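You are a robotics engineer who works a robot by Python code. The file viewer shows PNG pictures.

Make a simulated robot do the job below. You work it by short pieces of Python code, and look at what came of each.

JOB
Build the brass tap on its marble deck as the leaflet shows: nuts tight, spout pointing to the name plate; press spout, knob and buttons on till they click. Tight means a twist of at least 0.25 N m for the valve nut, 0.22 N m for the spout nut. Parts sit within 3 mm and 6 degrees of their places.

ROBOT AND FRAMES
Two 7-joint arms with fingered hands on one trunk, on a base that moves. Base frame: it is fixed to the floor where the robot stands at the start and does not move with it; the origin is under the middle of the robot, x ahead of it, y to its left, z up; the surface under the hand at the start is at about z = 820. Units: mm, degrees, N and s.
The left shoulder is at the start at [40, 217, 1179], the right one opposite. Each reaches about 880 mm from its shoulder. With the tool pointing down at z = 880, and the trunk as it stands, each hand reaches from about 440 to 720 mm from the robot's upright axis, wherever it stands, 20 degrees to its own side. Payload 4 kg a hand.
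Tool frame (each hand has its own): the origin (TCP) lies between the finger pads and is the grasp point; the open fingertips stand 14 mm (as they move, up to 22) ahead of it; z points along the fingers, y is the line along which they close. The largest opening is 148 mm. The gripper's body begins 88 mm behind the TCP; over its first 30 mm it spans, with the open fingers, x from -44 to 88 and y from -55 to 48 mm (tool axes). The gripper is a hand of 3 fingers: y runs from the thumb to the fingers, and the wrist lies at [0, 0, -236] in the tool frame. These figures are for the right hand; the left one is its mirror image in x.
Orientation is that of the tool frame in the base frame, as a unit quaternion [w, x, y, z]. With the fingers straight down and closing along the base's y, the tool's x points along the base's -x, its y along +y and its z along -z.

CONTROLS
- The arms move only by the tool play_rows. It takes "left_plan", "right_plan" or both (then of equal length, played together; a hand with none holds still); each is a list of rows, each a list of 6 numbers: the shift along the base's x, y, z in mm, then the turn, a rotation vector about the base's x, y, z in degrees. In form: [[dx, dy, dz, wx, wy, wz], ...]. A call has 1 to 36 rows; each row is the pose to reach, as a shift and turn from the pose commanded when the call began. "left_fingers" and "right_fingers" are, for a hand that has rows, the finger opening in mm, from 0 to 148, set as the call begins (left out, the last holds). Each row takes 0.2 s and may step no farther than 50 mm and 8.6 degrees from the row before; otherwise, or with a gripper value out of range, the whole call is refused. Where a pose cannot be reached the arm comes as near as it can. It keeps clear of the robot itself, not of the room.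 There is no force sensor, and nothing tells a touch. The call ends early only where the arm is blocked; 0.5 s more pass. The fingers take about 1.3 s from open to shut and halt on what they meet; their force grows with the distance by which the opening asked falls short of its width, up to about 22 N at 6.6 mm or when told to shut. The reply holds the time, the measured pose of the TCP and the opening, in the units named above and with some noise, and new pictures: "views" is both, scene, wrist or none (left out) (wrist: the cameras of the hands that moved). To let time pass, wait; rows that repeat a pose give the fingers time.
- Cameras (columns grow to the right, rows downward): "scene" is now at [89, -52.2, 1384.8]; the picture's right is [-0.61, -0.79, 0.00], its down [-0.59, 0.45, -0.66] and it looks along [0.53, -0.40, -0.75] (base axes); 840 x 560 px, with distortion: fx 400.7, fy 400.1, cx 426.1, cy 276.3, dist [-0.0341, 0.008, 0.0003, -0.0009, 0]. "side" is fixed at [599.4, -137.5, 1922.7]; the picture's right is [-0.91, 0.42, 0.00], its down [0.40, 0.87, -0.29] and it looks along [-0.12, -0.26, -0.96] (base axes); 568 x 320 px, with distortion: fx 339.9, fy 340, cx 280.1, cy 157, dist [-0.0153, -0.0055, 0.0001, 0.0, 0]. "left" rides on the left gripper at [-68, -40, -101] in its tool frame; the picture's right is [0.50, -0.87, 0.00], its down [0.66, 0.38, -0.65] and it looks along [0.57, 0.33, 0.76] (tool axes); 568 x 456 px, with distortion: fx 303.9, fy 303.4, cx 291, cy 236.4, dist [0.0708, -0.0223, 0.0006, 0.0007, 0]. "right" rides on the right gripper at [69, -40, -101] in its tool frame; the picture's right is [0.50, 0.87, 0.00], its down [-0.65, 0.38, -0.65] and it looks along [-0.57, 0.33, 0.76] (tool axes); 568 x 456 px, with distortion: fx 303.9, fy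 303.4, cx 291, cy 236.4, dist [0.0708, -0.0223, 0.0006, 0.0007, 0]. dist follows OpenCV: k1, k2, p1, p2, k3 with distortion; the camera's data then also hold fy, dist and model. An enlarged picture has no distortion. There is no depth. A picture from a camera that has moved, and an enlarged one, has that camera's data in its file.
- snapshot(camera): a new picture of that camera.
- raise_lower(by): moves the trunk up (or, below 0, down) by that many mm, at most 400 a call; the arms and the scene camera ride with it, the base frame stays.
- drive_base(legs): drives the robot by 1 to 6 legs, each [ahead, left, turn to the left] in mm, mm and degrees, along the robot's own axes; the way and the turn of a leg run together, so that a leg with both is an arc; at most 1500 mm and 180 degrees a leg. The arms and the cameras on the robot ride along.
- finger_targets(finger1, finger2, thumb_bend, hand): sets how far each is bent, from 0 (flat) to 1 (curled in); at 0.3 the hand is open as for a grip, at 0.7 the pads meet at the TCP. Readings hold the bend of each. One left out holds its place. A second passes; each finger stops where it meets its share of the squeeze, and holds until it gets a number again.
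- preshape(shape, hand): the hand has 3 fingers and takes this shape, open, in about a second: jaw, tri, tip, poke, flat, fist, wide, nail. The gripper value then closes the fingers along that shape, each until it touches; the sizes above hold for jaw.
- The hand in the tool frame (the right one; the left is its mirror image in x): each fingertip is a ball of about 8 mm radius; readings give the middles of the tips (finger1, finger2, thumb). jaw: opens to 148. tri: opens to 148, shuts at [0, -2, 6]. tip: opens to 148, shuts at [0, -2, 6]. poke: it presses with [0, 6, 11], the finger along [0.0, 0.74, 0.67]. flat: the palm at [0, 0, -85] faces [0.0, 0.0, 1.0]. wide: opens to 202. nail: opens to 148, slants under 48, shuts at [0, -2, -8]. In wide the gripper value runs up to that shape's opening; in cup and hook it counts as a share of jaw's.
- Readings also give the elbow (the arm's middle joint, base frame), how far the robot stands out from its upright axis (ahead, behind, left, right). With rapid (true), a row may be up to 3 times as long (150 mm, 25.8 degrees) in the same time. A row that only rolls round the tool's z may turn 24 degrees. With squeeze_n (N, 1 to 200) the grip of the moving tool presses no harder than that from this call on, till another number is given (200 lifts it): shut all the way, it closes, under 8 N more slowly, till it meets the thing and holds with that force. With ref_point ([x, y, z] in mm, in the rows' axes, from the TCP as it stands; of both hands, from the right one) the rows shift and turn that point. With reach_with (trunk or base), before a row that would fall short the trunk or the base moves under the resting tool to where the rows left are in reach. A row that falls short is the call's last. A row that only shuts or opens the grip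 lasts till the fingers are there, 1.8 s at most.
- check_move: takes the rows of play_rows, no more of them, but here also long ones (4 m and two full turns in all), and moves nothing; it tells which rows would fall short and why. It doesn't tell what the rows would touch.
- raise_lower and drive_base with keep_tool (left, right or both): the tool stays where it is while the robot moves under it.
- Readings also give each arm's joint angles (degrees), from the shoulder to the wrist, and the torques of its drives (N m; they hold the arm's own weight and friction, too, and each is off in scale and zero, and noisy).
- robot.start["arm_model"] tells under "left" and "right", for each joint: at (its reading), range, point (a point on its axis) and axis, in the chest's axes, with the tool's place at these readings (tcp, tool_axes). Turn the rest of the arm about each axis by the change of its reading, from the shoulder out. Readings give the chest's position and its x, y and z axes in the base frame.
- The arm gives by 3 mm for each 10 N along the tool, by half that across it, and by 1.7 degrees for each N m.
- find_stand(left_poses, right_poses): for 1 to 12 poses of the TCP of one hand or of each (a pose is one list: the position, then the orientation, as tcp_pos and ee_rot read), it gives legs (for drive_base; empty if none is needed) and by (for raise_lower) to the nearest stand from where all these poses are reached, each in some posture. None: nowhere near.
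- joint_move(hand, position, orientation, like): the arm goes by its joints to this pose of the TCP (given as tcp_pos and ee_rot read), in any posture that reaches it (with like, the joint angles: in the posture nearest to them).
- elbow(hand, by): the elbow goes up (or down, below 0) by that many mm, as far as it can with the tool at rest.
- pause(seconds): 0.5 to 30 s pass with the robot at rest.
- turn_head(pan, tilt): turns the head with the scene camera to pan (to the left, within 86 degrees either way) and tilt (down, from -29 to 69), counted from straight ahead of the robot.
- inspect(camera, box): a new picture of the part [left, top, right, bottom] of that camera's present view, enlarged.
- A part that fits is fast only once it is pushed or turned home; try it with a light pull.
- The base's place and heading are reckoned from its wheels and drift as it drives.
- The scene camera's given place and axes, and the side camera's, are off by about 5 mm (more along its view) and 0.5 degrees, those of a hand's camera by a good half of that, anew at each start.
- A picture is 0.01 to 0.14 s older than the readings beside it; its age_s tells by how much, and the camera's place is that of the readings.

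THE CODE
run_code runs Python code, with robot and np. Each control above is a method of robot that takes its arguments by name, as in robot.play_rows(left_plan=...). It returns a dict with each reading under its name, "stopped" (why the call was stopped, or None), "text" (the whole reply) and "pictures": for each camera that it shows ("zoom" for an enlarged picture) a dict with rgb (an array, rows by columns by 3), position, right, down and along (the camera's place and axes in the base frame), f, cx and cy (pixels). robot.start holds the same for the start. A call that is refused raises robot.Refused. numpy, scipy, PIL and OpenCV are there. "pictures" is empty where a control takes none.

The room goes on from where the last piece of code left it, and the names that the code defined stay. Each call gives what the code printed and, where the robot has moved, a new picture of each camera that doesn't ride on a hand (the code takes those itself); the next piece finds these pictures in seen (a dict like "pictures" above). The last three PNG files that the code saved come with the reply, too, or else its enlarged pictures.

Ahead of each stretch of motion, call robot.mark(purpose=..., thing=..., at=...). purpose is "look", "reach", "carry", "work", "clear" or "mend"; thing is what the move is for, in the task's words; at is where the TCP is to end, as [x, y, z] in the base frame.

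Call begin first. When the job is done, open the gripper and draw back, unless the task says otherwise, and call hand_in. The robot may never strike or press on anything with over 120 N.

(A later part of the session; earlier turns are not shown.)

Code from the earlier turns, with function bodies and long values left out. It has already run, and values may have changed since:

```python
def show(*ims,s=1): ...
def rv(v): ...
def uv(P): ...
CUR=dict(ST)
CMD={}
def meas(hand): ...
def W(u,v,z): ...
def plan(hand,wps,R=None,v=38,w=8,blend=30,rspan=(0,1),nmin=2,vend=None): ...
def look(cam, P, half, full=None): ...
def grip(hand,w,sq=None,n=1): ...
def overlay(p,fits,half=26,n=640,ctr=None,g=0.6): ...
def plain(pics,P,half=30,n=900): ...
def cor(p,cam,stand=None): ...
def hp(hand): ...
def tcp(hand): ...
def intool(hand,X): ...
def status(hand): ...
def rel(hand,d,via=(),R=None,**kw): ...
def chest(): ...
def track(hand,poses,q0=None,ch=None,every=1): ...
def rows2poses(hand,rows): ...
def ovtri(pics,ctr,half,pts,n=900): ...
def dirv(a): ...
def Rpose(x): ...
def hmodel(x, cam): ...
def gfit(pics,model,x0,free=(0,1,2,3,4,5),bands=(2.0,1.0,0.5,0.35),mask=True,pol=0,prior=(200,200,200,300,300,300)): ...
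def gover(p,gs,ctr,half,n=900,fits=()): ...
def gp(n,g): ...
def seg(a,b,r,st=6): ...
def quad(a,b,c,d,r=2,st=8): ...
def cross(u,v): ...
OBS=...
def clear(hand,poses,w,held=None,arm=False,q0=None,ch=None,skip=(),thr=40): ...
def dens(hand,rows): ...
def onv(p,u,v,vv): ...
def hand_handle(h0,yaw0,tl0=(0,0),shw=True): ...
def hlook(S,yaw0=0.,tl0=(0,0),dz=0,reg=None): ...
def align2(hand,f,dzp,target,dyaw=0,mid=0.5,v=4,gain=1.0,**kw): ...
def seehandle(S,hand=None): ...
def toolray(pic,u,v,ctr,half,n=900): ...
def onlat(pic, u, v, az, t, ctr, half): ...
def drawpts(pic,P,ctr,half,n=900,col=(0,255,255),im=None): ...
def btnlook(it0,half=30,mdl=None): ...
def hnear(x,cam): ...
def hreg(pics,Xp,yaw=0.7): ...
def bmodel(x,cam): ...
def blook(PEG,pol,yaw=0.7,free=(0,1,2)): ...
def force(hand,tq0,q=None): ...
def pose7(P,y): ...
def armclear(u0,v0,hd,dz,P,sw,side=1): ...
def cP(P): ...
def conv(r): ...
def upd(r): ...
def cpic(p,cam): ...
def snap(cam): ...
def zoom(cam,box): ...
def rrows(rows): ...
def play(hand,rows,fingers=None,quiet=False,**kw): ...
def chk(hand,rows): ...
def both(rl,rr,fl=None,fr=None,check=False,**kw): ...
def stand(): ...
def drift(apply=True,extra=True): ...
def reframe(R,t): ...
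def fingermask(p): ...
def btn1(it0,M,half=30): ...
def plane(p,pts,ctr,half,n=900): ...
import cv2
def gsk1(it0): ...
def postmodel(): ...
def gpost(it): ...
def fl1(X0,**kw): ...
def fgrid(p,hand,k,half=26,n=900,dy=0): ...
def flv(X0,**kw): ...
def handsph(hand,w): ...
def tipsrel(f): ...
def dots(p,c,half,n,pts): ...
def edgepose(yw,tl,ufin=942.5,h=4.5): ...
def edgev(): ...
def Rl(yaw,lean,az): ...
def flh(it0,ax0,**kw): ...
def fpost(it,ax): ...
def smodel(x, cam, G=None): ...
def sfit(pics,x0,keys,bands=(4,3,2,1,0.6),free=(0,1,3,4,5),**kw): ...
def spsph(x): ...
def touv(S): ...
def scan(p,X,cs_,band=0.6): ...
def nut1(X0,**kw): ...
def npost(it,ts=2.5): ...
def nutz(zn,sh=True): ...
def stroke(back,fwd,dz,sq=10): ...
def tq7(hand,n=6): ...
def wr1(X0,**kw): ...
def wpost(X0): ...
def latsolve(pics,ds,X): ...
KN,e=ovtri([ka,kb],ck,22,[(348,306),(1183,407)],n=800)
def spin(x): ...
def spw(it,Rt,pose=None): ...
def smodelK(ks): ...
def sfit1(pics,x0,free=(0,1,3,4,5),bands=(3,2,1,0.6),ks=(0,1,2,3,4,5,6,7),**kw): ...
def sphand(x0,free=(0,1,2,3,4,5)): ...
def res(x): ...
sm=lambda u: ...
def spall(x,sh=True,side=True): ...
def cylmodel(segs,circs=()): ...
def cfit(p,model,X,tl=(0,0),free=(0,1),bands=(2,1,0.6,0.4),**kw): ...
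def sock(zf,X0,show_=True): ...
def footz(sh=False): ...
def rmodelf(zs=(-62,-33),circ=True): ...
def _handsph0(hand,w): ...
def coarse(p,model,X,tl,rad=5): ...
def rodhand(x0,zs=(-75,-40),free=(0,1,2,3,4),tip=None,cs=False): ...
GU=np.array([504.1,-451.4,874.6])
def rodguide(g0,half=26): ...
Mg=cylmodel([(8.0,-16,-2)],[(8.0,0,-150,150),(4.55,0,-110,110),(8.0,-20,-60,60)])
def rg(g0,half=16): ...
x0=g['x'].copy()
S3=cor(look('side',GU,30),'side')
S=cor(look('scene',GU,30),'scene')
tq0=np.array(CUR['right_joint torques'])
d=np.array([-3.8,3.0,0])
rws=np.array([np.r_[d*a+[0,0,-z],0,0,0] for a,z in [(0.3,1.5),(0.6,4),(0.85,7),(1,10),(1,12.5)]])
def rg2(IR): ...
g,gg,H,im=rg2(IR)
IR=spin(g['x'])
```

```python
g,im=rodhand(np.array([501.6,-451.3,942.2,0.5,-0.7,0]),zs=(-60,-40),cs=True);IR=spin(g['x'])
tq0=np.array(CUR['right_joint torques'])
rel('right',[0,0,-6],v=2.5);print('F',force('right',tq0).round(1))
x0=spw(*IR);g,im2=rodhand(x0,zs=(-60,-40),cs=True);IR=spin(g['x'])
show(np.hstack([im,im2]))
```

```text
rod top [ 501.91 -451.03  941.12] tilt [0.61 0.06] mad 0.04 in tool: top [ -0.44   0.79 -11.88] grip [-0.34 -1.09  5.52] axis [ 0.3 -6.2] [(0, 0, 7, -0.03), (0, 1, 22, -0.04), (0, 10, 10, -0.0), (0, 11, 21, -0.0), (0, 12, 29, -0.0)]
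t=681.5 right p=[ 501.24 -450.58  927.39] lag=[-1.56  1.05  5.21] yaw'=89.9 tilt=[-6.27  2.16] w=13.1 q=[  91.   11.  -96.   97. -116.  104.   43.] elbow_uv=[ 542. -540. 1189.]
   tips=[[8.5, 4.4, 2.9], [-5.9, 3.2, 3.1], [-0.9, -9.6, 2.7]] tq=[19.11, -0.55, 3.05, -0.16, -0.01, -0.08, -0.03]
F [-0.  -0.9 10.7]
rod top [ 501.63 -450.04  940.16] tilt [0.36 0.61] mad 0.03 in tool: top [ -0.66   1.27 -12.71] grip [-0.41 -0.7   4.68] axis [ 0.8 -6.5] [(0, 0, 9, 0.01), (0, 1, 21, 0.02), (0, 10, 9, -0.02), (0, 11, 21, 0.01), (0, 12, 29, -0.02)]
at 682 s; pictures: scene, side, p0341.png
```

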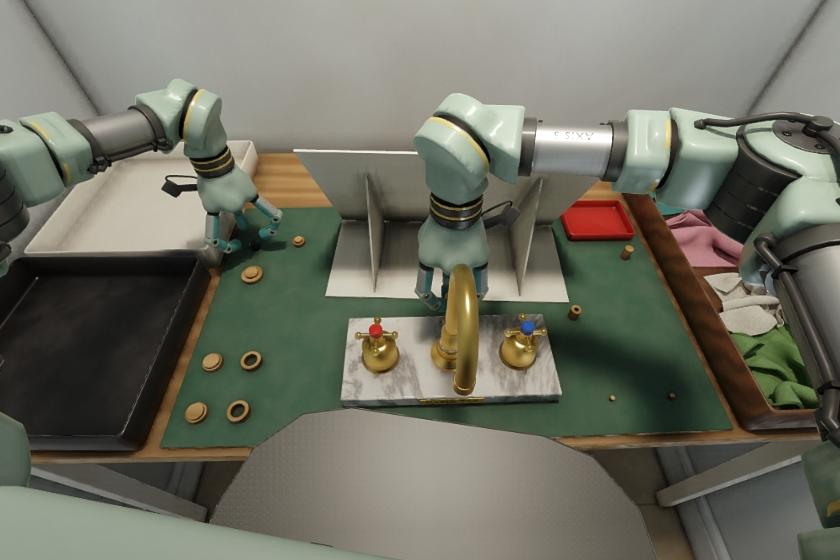

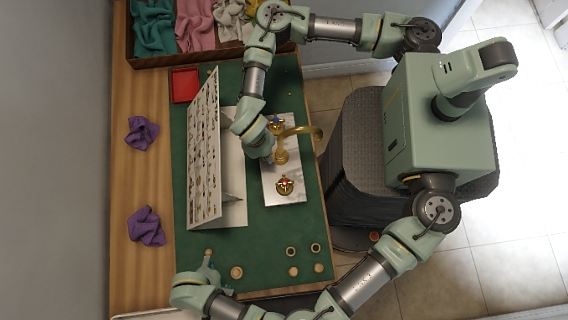

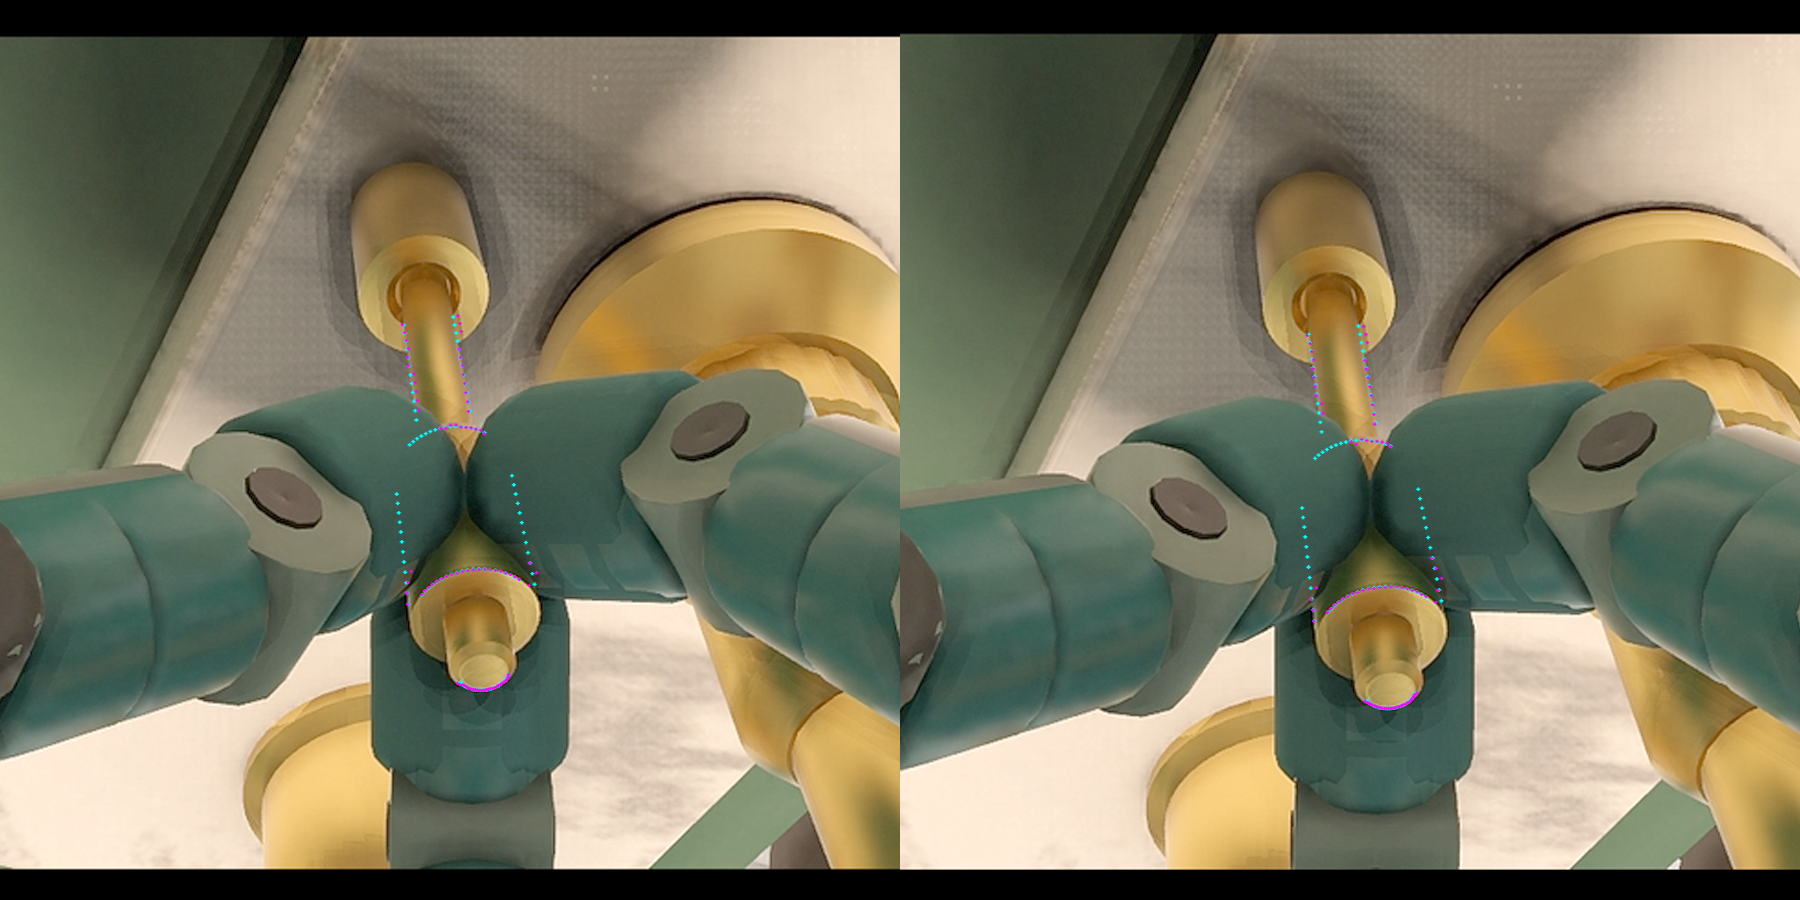

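```python
RT=np.array([502.6,-450.8,940.3])
u_=uv(RT);OBS['rod']=np.r_[seg((u_[0],u_[1],875),(u_[0],u_[1],910),3,10),seg((u_[0],u_[1],914),(u_[0],u_[1],929),6,5),seg((u_[0],u_[1],935),(u_[0],u_[1],938),3,2)]
status('left')
HL=cor(look('left',KN-[0,0,8],30),'left');S=cor(look('scene',KN,30),'scene');S3=cor(look('side',KN,30),'side')
plain([HL,S,S3],KN-[0,0,8],half=28,n=640)
```

```text
t=681.5 left p=[ 796.51 -176.45  861.05] lag=[-3.57 -1.67 -0.62] yaw'=120.1 tilt=[-3.43 -0.79] w=41.4 q=[  87.   48. -101.   68. -112.   93.   32.] elbow_uv=[ 571.  195. 1162.]
   tips=[[-25.0, 14.1, -7.4], [24.9, 14.9, -8.8], [0.0, -29.5, -9.4]] tq=[17.85, -0.07, 5.91, -0.29, 0.0, -0.18, 0.01]
at 682 s; pictures: p0342.png
```

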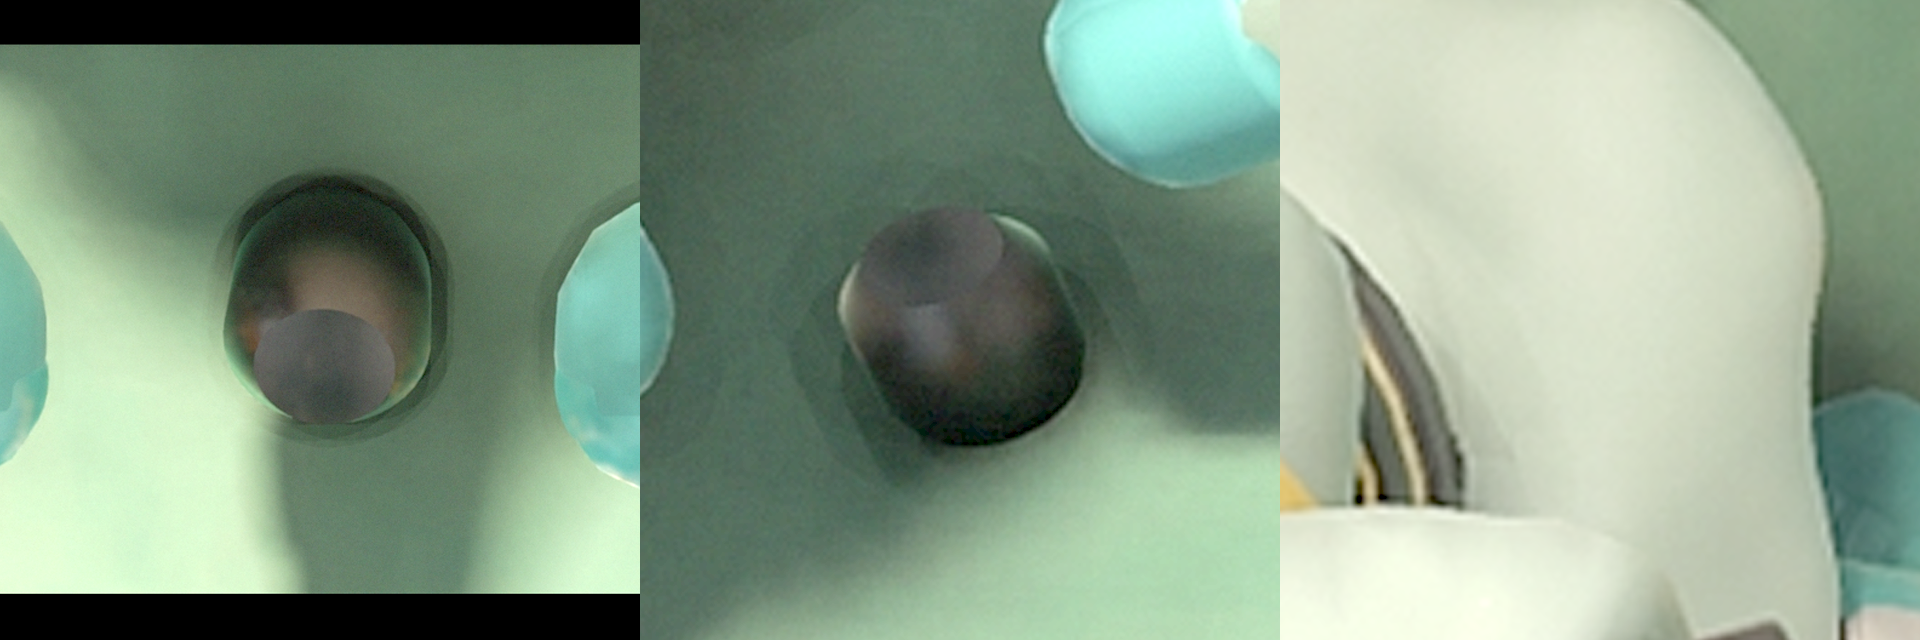

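```python
MK=cylmodel([(9,-12.5,-6.5)],[(6.1,0,-175,180)])
gk=cfit([HL],MK,KN,free=(0,1),bands=(2,1,0.6,0.4));print(gk['X'].round(2),gk['mad'],gk['bias'])
gk3=cfit([HL],MK,gk['X'],free=(0,1,2),bands=(1,0.6,0.4));print(gk3['X'].round(2),gk3['mad'],gk3['bias'])
gs=cfit([S],MK,KN,free=(0,1),bands=(2,1,0.6,0.4));print(gs['X'].round(2),gs['mad'],gs['bias'])
show(np.hstack([gover(HL,[gk],KN-[0,0,8],18,n=800),gover(S,[gs],KN-[0,0,8],18,n=800)]))
p=CMD['right'][0];print('cmd',p,'tcp',tcp('right'),meas('right')[0])
ax=-CMD['right'][1][:,2];print(ax)
rr=plan('right',[p+[0,0,4.5]+ax*48,W(634,-380,1000),W(600,-520,1000)],R=Rl(60,3,0),v=34,blend=20,rspan=(0.35,1))
clear('right',rows2poses('right',rr),26,arm=True,thr=45)
print(len(rr));print(np.round(rr,1))
```

```text
[ 797.61 -175.84  844.05] 0.10943158620794488 [(0, 0, 24, -0.08), (0, 10, 72, -0.04)]
[ 797.13 -177.19  841.84] 0.056067595183701635 [(0, 0, 24, 0.05), (0, 10, 71, -0.03)]
[ 796.76 -176.    844.05] 0.11659542331035898 [(0, 0, 24, -0.32), (0, 10, 72, -0.05)]
cmd [ 504.27 -450.85  921.89] tcp [ 501.24 -450.58  927.39] [ 502.71 -449.8   927.1 ]
[ 0.11 -0.03  0.99]
{'leaflet': (14.5, 3, [679, -401, 1093]), 'post': (27.2, 0, [603, -297, 933]), 'rod': (8.3, 0, [603, -297, 933]), 'spout': (9.8, 0, [598, -275, 1051])}
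11
[[   1.3   -0.4   13.3   -0.    -0.    -0. ]
 [   3.8   -2.1   40.    -0.    -0.    -0. ]
 [  -0.3  -27.1   58.6   -0.    -0.    -0. ]
 [  -7.   -59.    66.6   -0.    -0.    -0.4]
 [ -14.   -90.8   74.5   -0.6   -0.5   -5.6]
 [ -27.  -121.4   78.1   -1.2   -0.9  -10.7]
 [ -44.4 -150.    78.1   -1.8   -1.3  -15.9]
 [ -62.  -178.6   78.1   -2.4   -1.8  -21.1]
 [ -77.  -203.1   78.1   -2.9   -2.1  -25.5]
 [ -87.  -219.5   78.1   -3.2   -2.4  -28.4]
 [ -92.  -227.7   78.1   -3.4   -2.5  -29.9]]
at 682 s; pictures: p0343.png
```

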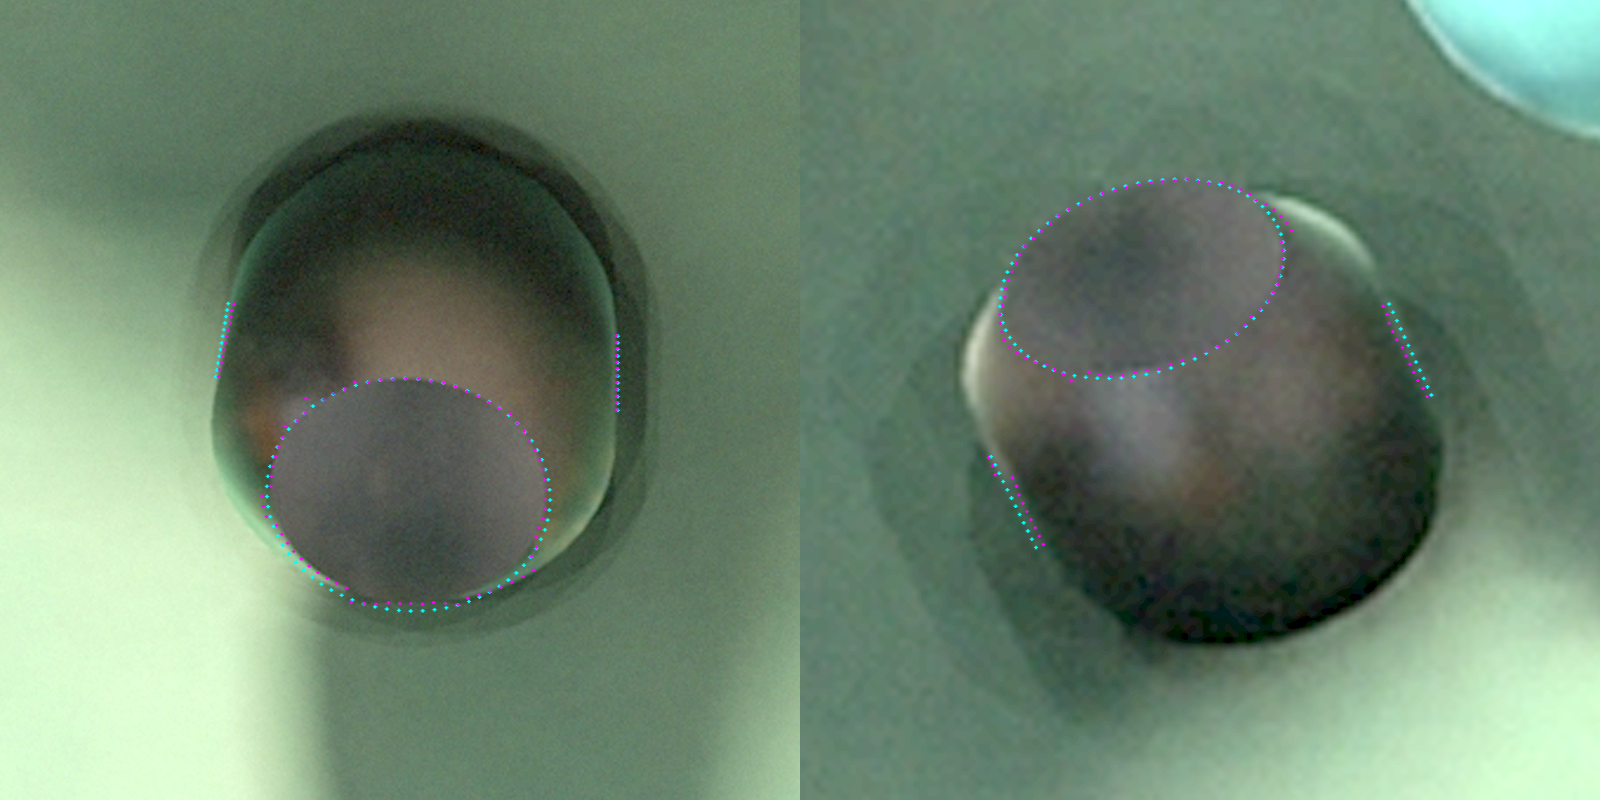

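```python
KN=np.array([797.2,-176.1,844.0])
p=CMD['right'][0]
r0=np.array([[0,0,2.5,0,0,0],[0,0,4.5,0,0,0],[0,0,5.5,0,0,0]],float)
sv=CMD['right'];CMD['right']=(p+r0[-1,:3],sv[1])
rr=plan('right',[p+[0,0,5.5]+ax*50,W(625,-380,995),W(590,-520,1000)],R=Rl(60,3,0),v=34,blend=16,rspan=(0.35,1))
CMD['right']=sv
rr=np.r_[r0,rr+r0[-1]]
pm,Rm=meas('right');pm=pm-[0,0,5.2]
clear('right',[(pm+r[:3],rv(np.radians(r[3:]))@Rm) for r in rr[2:]],26,arm=True,thr=45)
# left: grip point (ball centres) on the knob's axis
RK_=CMD['left'][1];pl=(tcp('left')+meas('left')[0])/2;print(pl)
tgt=np.r_[KN[:2],0]+np.array([0,0,832.5]);tgt[:2]-= (RK_@[0,0,-6.0])[:2]
d=tgt-pl;print('left shift',d)
rl=plan('left',[CMD['left'][0]+[d[0],d[1],d[2]*0.35],CMD['left'][0]+d],v=4.5,blend=6)
print(len(rl),len(rr))
clear('left',rows2poses('left',rl),30,thr=30)
both(rl,rr,check=True);
```

```text
{'leaflet': (19.6, 4, [674, -403, 1087]), 'valveL': (40.3, 0, [597, -239, 941]), 'post': (22.2, 0, [602, -297, 919]), 'guide': (33.2, 0, [641, -275, 915]), 'valveR': (42.1, 0, [597, -310, 941]), 'rod': (7.6, 0, [641, -275, 915]), 'spout': (5.9, 0, [597, -275, 1038]), 'flange': (43.0, 0, [602, -297, 919])}
[ 796.45 -175.92  860.57]
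left shift [  0.39  -0.26 -28.07]
9 14
{'blacktray': (27.4, 8, [761, 109, 876]), 'white': (18.9, 8, [813, 32, 847]), 'knob': (2.9, 8, [813, 53, 841]), 'whitetray': (17.5, 8, [761, 109, 876])}
14 every row is in reach
at 682 s; pictures: scene, side
```

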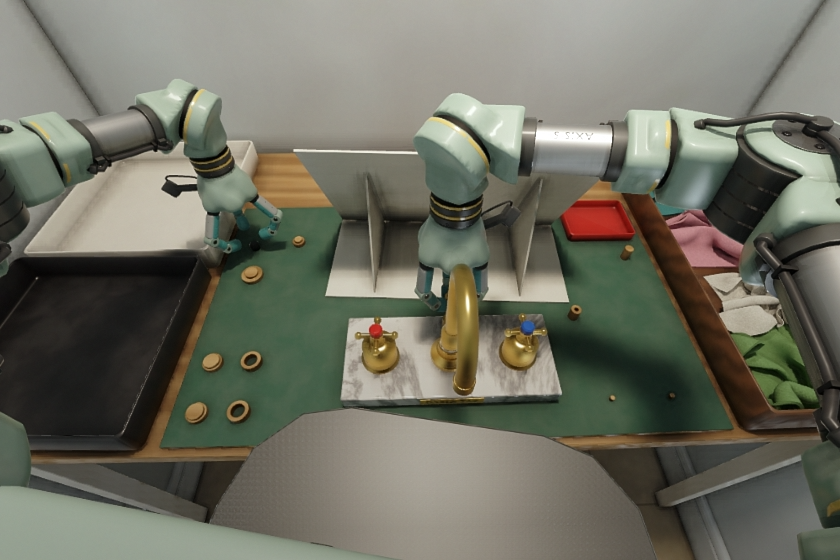

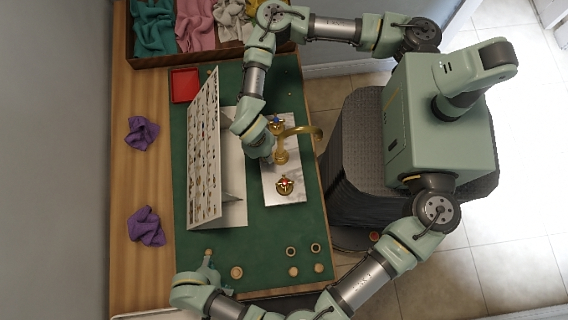

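```python
robot.mark(purpose='clear',thing='lift rod',at=W(590,-520,1000).round(1).tolist())
play('right',rr,26)
robot.mark(purpose='reach',thing='knob',at=tgt.round(1).tolist())
play('left',rl,31)
HL=cor(look('left',KN-[0,0,8],34),'left');S=cor(look('scene',KN,34),'scene')
S3=cor(look('side',RT-[0,0,35],70),'side')
gk=cfit([HL],MK,coarse(HL,MK,KN,(0,0),rad=3.75)['x'][:3],free=(0,1,2),bands=(1.5,1,0.6,0.4));print(gk['X'].round(2),gk['mad'],gk['bias'],'in tool',intool('left',gk['X']))
show(np.hstack([gover(HL,[gk],KN-[0,0,8],30,n=640),overlay(S,[],ctr=KN-[0,0,8],half=30,n=640),overlay(S3,[],ctr=RT-[0,0,35],half=60,n=640)]))
```

```text
t=684.9 right p=[ 399.69 -676.18  999.1 ] lag=[-2.14 -0.96 -0.3 ] yaw'=60.0 tilt=[-3.1   0.94] w=24.5 q=[ 102.   47.  -97.  112. -115.  111.   48.] elbow_uv=[ 409. -729. 1238.]
   tips=[[17.8, 10.0, 5.7], [-16.7, 10.4, 5.4], [0.1, -22.5, 6.2]] tq=[21.7, -2.1, 5.61, -0.96, -0.05, 0.08, -0.03]
t=687.0 left p=[ 796.56 -176.64  832.95] lag=[-3.96 -2.22  0.85] yaw'=120.0 tilt=[-3.38 -0.81] w=30.4 q=[  83.   47. -101.   66. -111.   90.   32.] elbow_uv=[ 573.  188. 1147.]
   tips=[[-19.5, 11.5, -7.9], [20.1, 11.9, -8.5], [0.5, -23.2, -8.4]] tq=[18.06, 1.08, 5.8, 0.2, -0.08, -0.3, 0.1]
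[ 797.08 -175.83  842.72] 0.08051763590893496 [(0, 0, 24, 0.07), (0, 10, 66, -0.05)] in tool [-0.66 -0.09 -9.79]
at 687 s; pictures: scene, side, p0344.png
```

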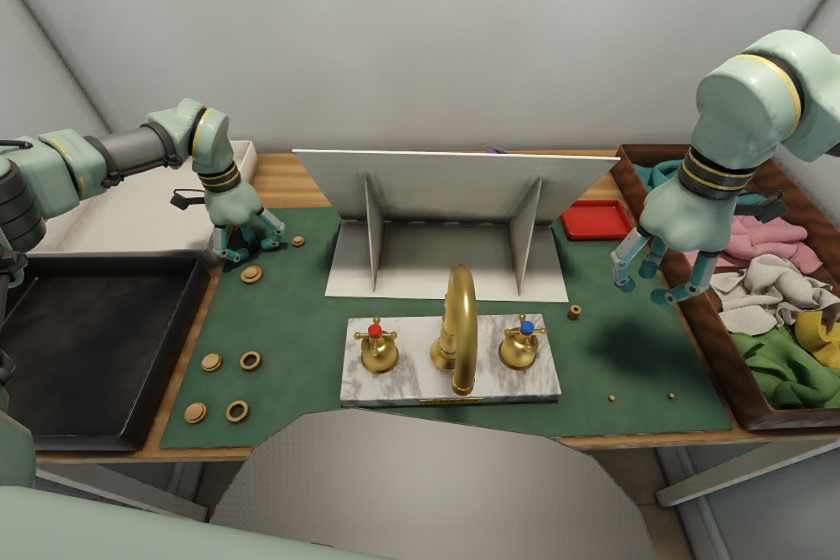

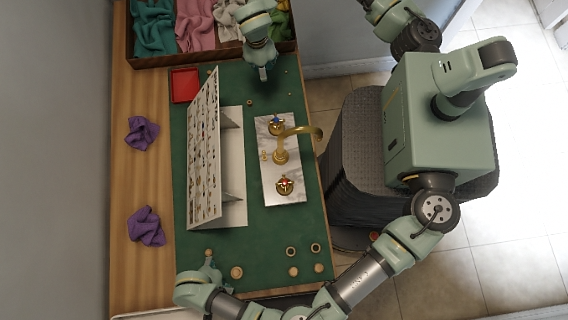

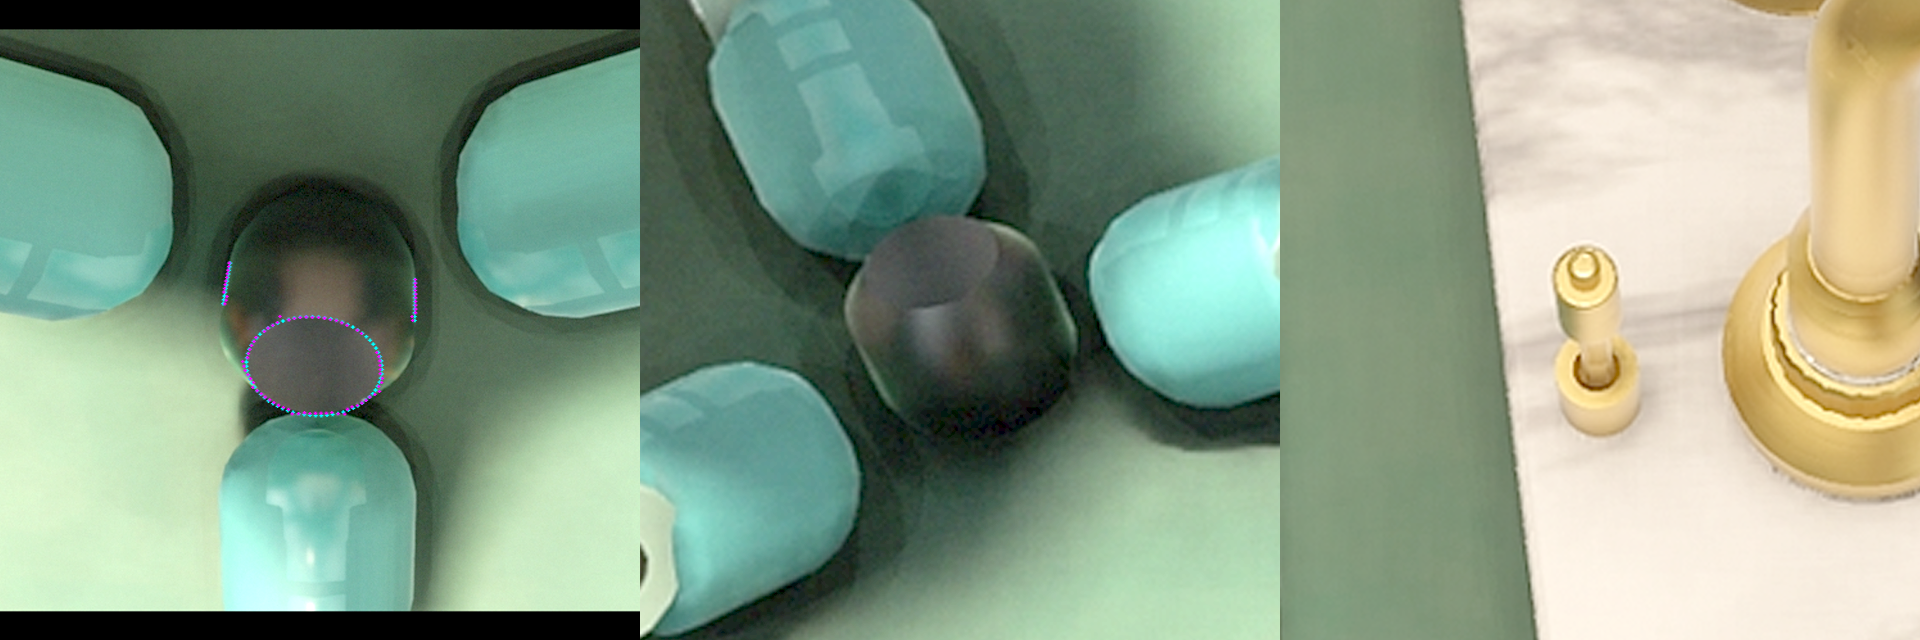

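```python
tq0=np.array(CUR['left_joint torques'])
rel('left',[0,0,-4.0],v=3);print('F',force('left',tq0).round(1))
HL=cor(look('left',KN-[0,0,8],34),'left')
grip('left',12.5,200,n=3);print('F',force('left',tq0).round(1))
HL2=cor(look('left',KN-[0,0,8],34),'left');S=cor(look('scene',KN,34),'scene')
gk=cfit([HL2],cylmodel([],[(6.1,0,-175,180)]),coarse(HL2,MK,KN,(0,0),rad=3.75)['x'][:3],free=(0,1),bands=(1.5,1,0.6,0.4));print(gk['X'].round(2),gk['mad'],gk['bias'],'in tool',intool('left',gk['X']))
show(np.hstack([overlay(HL,[],ctr=KN-[0,0,8],half=30,n=640),gover(HL2,[gk],KN-[0,0,8],30,n=640),overlay(S,[],ctr=KN-[0,0,8],half=30,n=640)]))
```

```text
t=687.8 left p=[ 797.2  -175.31  831.52] lag=[-1.86 -1.02  0.55] yaw'=120.0 tilt=[-3.22 -0.78] w=30.9 q=[  83.   47. -100.   66. -111.   89.   32.] elbow_uv=[ 573.  186. 1143.]
   tips=[[-19.5, 11.5, -7.9], [20.1, 11.9, -8.5], [0.5, -23.2, -8.4]] tq=[16.72, 0.49, 5.04, 0.14, 0.02, -0.18, 0.12]
F [0.7 0.1 2.4]
t=689.8 left p=[ 796.65 -175.61  830.16] lag=[-2.66 -3.52  0.95] yaw'=119.9 tilt=[-3.29 -0.92] w=15.8 q=[  83.   47. -100.   66. -111.   89.   32.] elbow_uv=[ 573.  186. 1143.]
   tips=[[-11.3, 6.5, -10.2], [12.1, 7.4, -9.6], [0.3, -15.4, -10.5]] tq=[18.6, 1.06, 5.68, 0.11, -0.03, -0.22, 0.09]
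F [ 0.4 -0.2 -0.6]
[ 798.7  -174.11  844.  ] 0.04722790458195017 [(0, 10, 57, 0.04)] in tool [ -0.98  -1.49 -13.96]
at 690 s; pictures: scene, side, p0345.png
```

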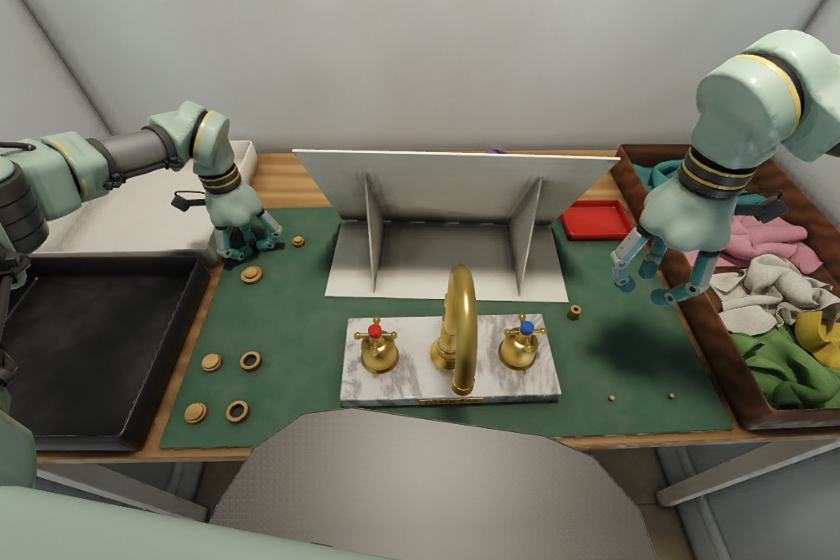

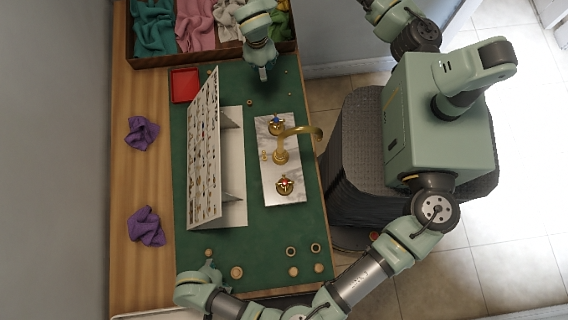

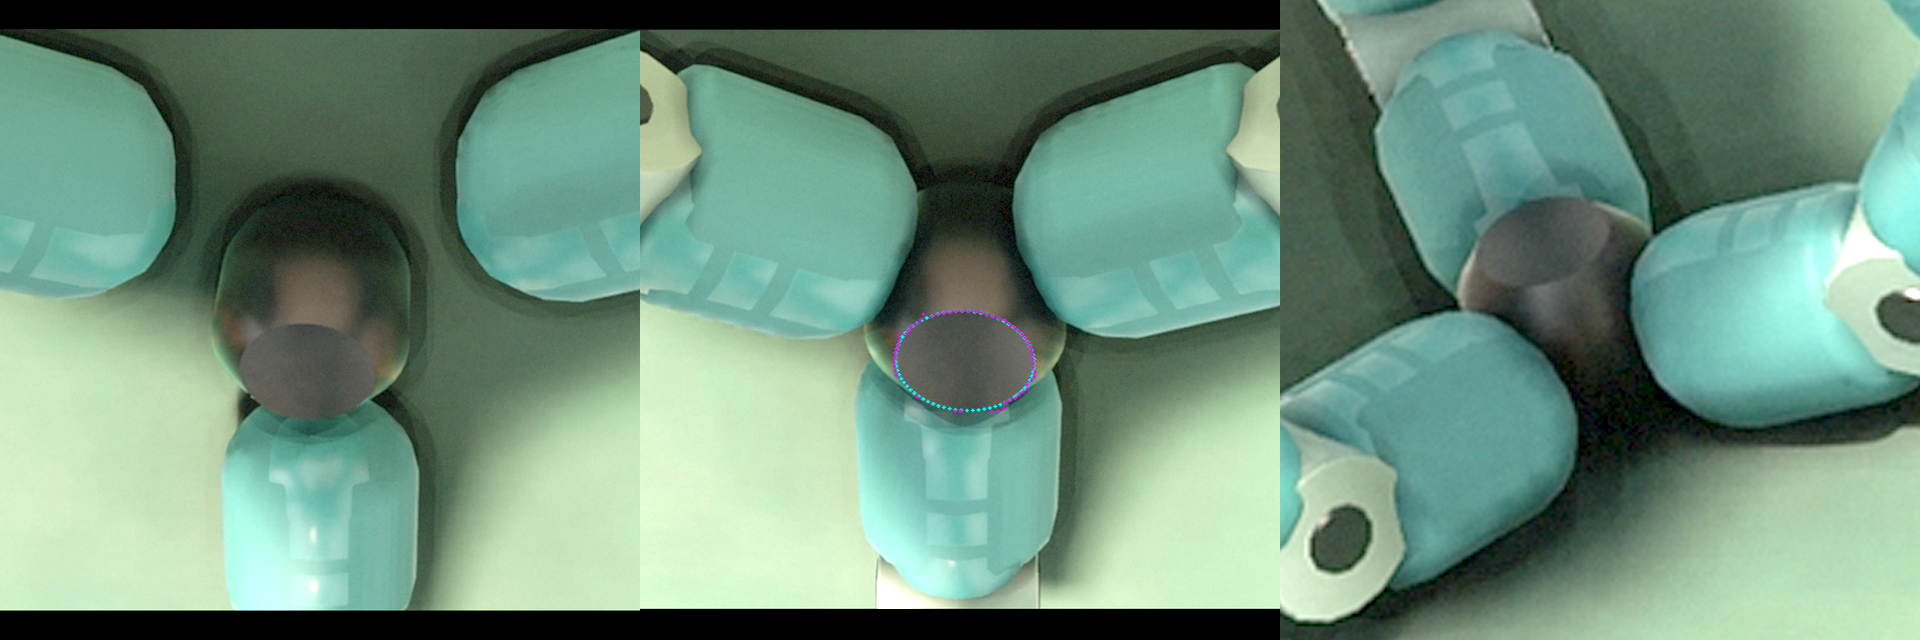

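```python
robot.mark(purpose='carry',thing='knob',at=[502.6,-450.8,945.0])
it0=intool('left',gk['X'])
rel('left',[0,0,25],v=6)
def knob(it0,free=(0,1,2),half=30):
    p,R=hp('left');X0=p+R@it0;c=X0-[0,0,6]
    Hh=cor(look('left',c,36),'left');M=cylmodel([],[(6.05,0,-175,180)])
    g=cfit([Hh],M,coarse(Hh,M,X0,(0,0),rad=3.75)['x'][:3],free=free,bands=(1.5,1,0.6,0.4));print('knob top',g['X'].round(2),g['tl'].round(1),'mad %.2f'%g['mad'],g['bias'],'in tool',intool('left',g['X']))
    return g,Hh,c
g,Hh,c=knob(it0);S=cor(look('scene',c,34),'scene')
show(np.hstack([gover(Hh,[g],c,30,n=800),overlay(S,[],ctr=c,half=30,n=800)]))
```

```text
t=691.8 left p=[ 797.96 -176.18  855.37] lag=[-2.46 -1.62  0.55] yaw'=120.0 tilt=[-3.46 -0.94] w=15.6 q=[  86.   48. -101.   68. -112.   92.   32.] elbow_uv=[ 570.  190. 1159.]
   tips=[[-12.2, 7.0, -9.2], [12.1, 7.4, -9.6], [0.3, -15.4, -10.5]] tq=[18.68, 0.85, 5.74, -0.43, -0.02, -0.21, 0.04]
knob top [ 800.63 -173.2   870.8 ] [0. 0.] mad 0.04 [(0, 10, 56, 0.01)] in tool [ -2.3   -2.27 -15.61]
at 692 s; pictures: scene, side, p0346.png
```

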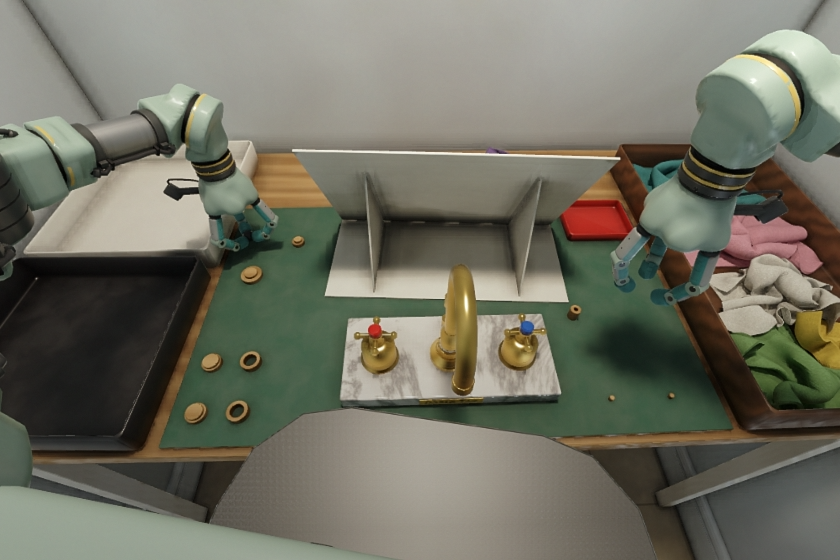

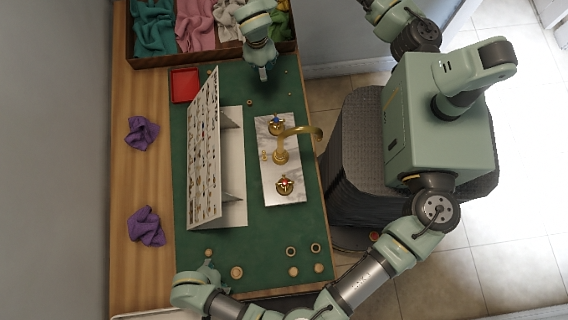

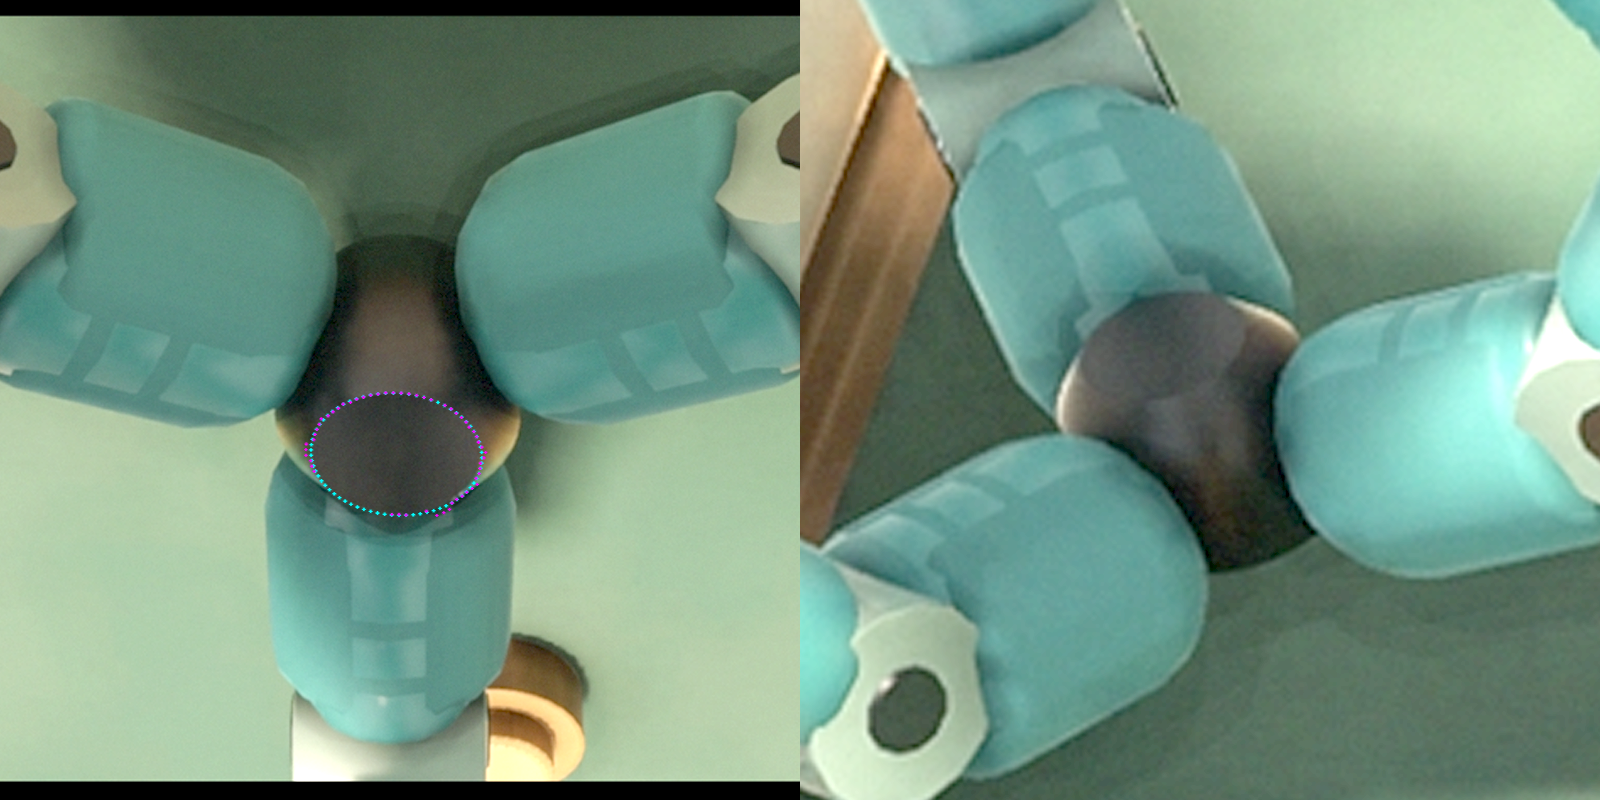

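```python
def kmodel(prof,top=True,skip=None):
    # silhouette of a solid of revolution given by profile vertices (r,z)
    def m(x,cam):
        R=Rpose(x);c=R.T@(cam-x[:3]);P=[];N=[];K=[];az=np.arctan2(c[1],c[0])
        an=np.radians(np.arange(-180,180,5.));pr=np.array(prof,float)
        for k,(r,z) in enumerate(pr):
            for a in an:
                n=np.array([np.cos(az+a),np.sin(az+a),0]);q=r*n+[0,0,z];v=c-q
                def face(i):
                    if i<0: return np.array([0,0,1.])
                    if i>=len(pr)-1: return np.array([0,0,-1.])
                    d=pr[i+1]-pr[i];return n*(-d[1])+np.array([0,0,d[0]])
                s0,s1=face(k-1)@v,face(k)@v
                if s0*s1<0 or (k==0 and top):
                    if skip is None or not skip(k,np.degrees(a)): P.append(q);N.append(n);K.append(k)
        return np.array(P)@R.T+x[:3],np.array(N)@R.T,np.array(K)
    return m
for prof in ([(6,0),(9,-4),(9,-14),(6,-18)],[(6,0),(9,-4),(9,-13),(6.5,-17)],[(6,0),(9,-3.5),(9,-13.5),(6,-17)]):
    f=cfit([HL],kmodel(prof),[797.1,-175.8,843],free=(0,1,2),bands=(1.5,1,0.6));print(prof,f['X'].round(2),f['mad'],f['bias'])
show(np.hstack([gover(HL,[f],KN-[0,0,8],14,n=900),overlay(HL,[],ctr=KN-[0,0,8],half=14,n=900,g=0.45)]))
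```

```text
[(6, 0), (9, -4), (9, -14), (6, -18)] [ 796.75 -175.15  843.92] 0.044713630854246046 [(0, 0, 68, 0.01), (0, 1, 20, -0.02), (0, 2, 29, -0.03)]
[(6, 0), (9, -4), (9, -13), (6.5, -17)] [ 796.99 -174.53  844.56] 0.05937429545908501 [(0, 0, 69, -0.03), (0, 1, 20, -0.06), (0, 2, 19, 0.02), (0, 3, 7, 0.26)]
[(6, 0), (9, -3.5), (9, -13.5), (6, -17)] [ 796.76 -175.01  844.01] 0.057650057493995 [(0, 0, 69, 0.0), (0, 1, 23, -0.24), (0, 2, 26, 0.04)]
at 692 s; pictures: p0347.png
```

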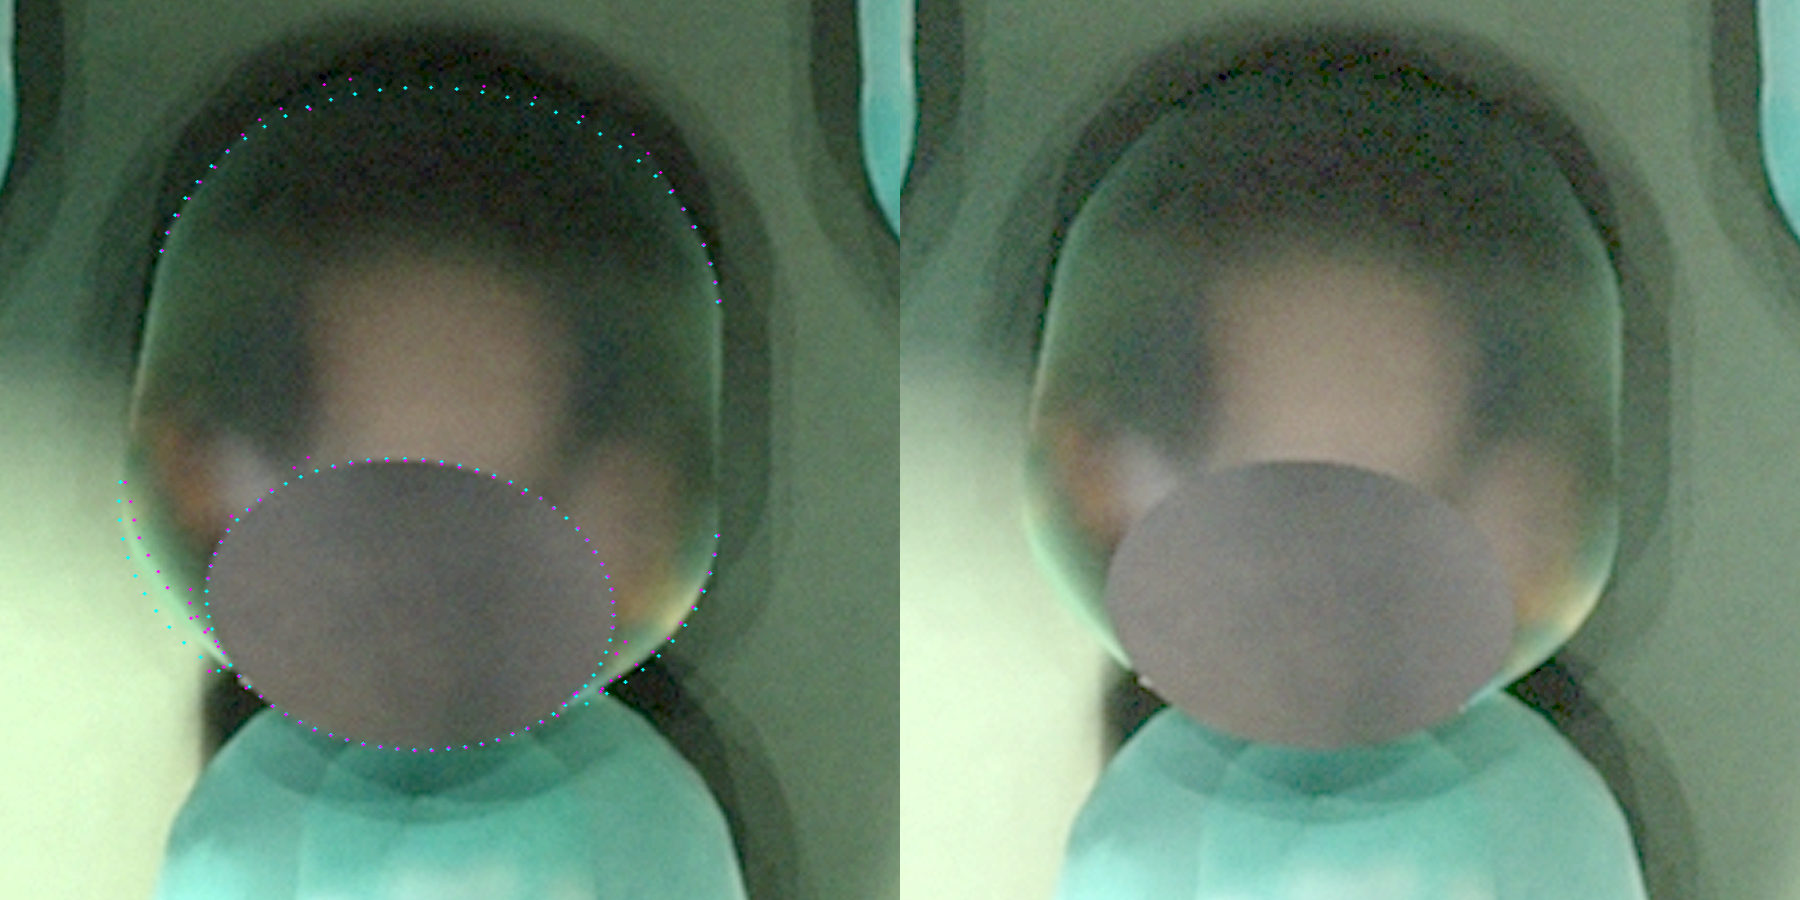

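```python
KP=[(6,0),(9,-4),(9,-14),(6,-18)]
def kfix(x0,skip=None):
    m0=kmodel(KP,skip=skip);C={}
    def m(x,cam):
        key=tuple(np.round(cam,3))
        if key not in C:
            P,N,K=m0(x0,cam);R=Rpose(x0);C[key]=((P-x0[:3])@R,N@R,K)
        P,N,K=C[key];R=Rpose(x);return P@R.T+x[:3],N@R.T,K
    return m
skH=lambda k,a:(k==2 and abs(a)>28) or (k==1 and abs(a)<95) or k==3
def knob(x0,half=30,free=(0,1,2,3,4)):
    x0=np.array(x0,float);c=x0[:3]-[0,0,6];Hh=cor(look('left',c,36),'left')
    for i in range(2):
        M=kfix(x0,skH)
        if i==0: x0[:3]=coarse(Hh,M,x0[:3],x0[3:5],rad=3.0)['x'][:3]
        g=gfit([Hh],M,x0,free=free,bands=(1.5,1,0.6,0.4));x0=g['x'].copy()
    p,R=hp('left');ax=R.T@Rpose(x0)[:,2]
    print('knob top',g['X'].round(2),'tilt',g['tl'].round(1),'mad %.2f'%g['mad'],g['bias'],'| in tool top',intool('left',g['X']),'mid',intool('left',x0[:3]+Rpose(x0)@[0,0,-9]),'axis',np.degrees(ax[:2]).round(1))
    return g,Hh,c
g,Hh,c=knob(np.r_[g['X'],0,0,0])
S=cor(look('scene',c,34),'scene')
skS=lambda k,a:(k==2 and abs(a)>25) or (k==1 and abs(a)<80) or k==3
x0=g['x'].copy();M=kfix(x0,skS);x0[:3]=coarse(S,M,x0[:3],x0[3:5],rad=3.75)['x'][:3]
gs=gfit([S],M,x0,free=(0,1,3,4),bands=(1.5,1,0.6));print(gs['x'].round(2),gs['mad'],gs['bias'])
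show(np.hstack([gover(Hh,[g],c,16,n=900),gover(S,[gs],c,16,n=900)]))
```

```text
knob top [ 800.52 -173.26  870.65] tilt [ 1.2 -0.1] mad 0.04 [(0, 0, 49, -0.0), (0, 1, 15, -0.0), (0, 2, 11, 0.02)] | in tool top [ -2.26  -2.16 -15.45] mid [-2.35 -2.54 -6.46] axis [0.6 2.4]
[ 797.88 -174.19  870.65    6.66   -0.22    0.  ] 0.13322650813146292 [(0, 0, 44, 0.1), (0, 1, 10, -0.01)]
at 692 s; pictures: p0348.png
```

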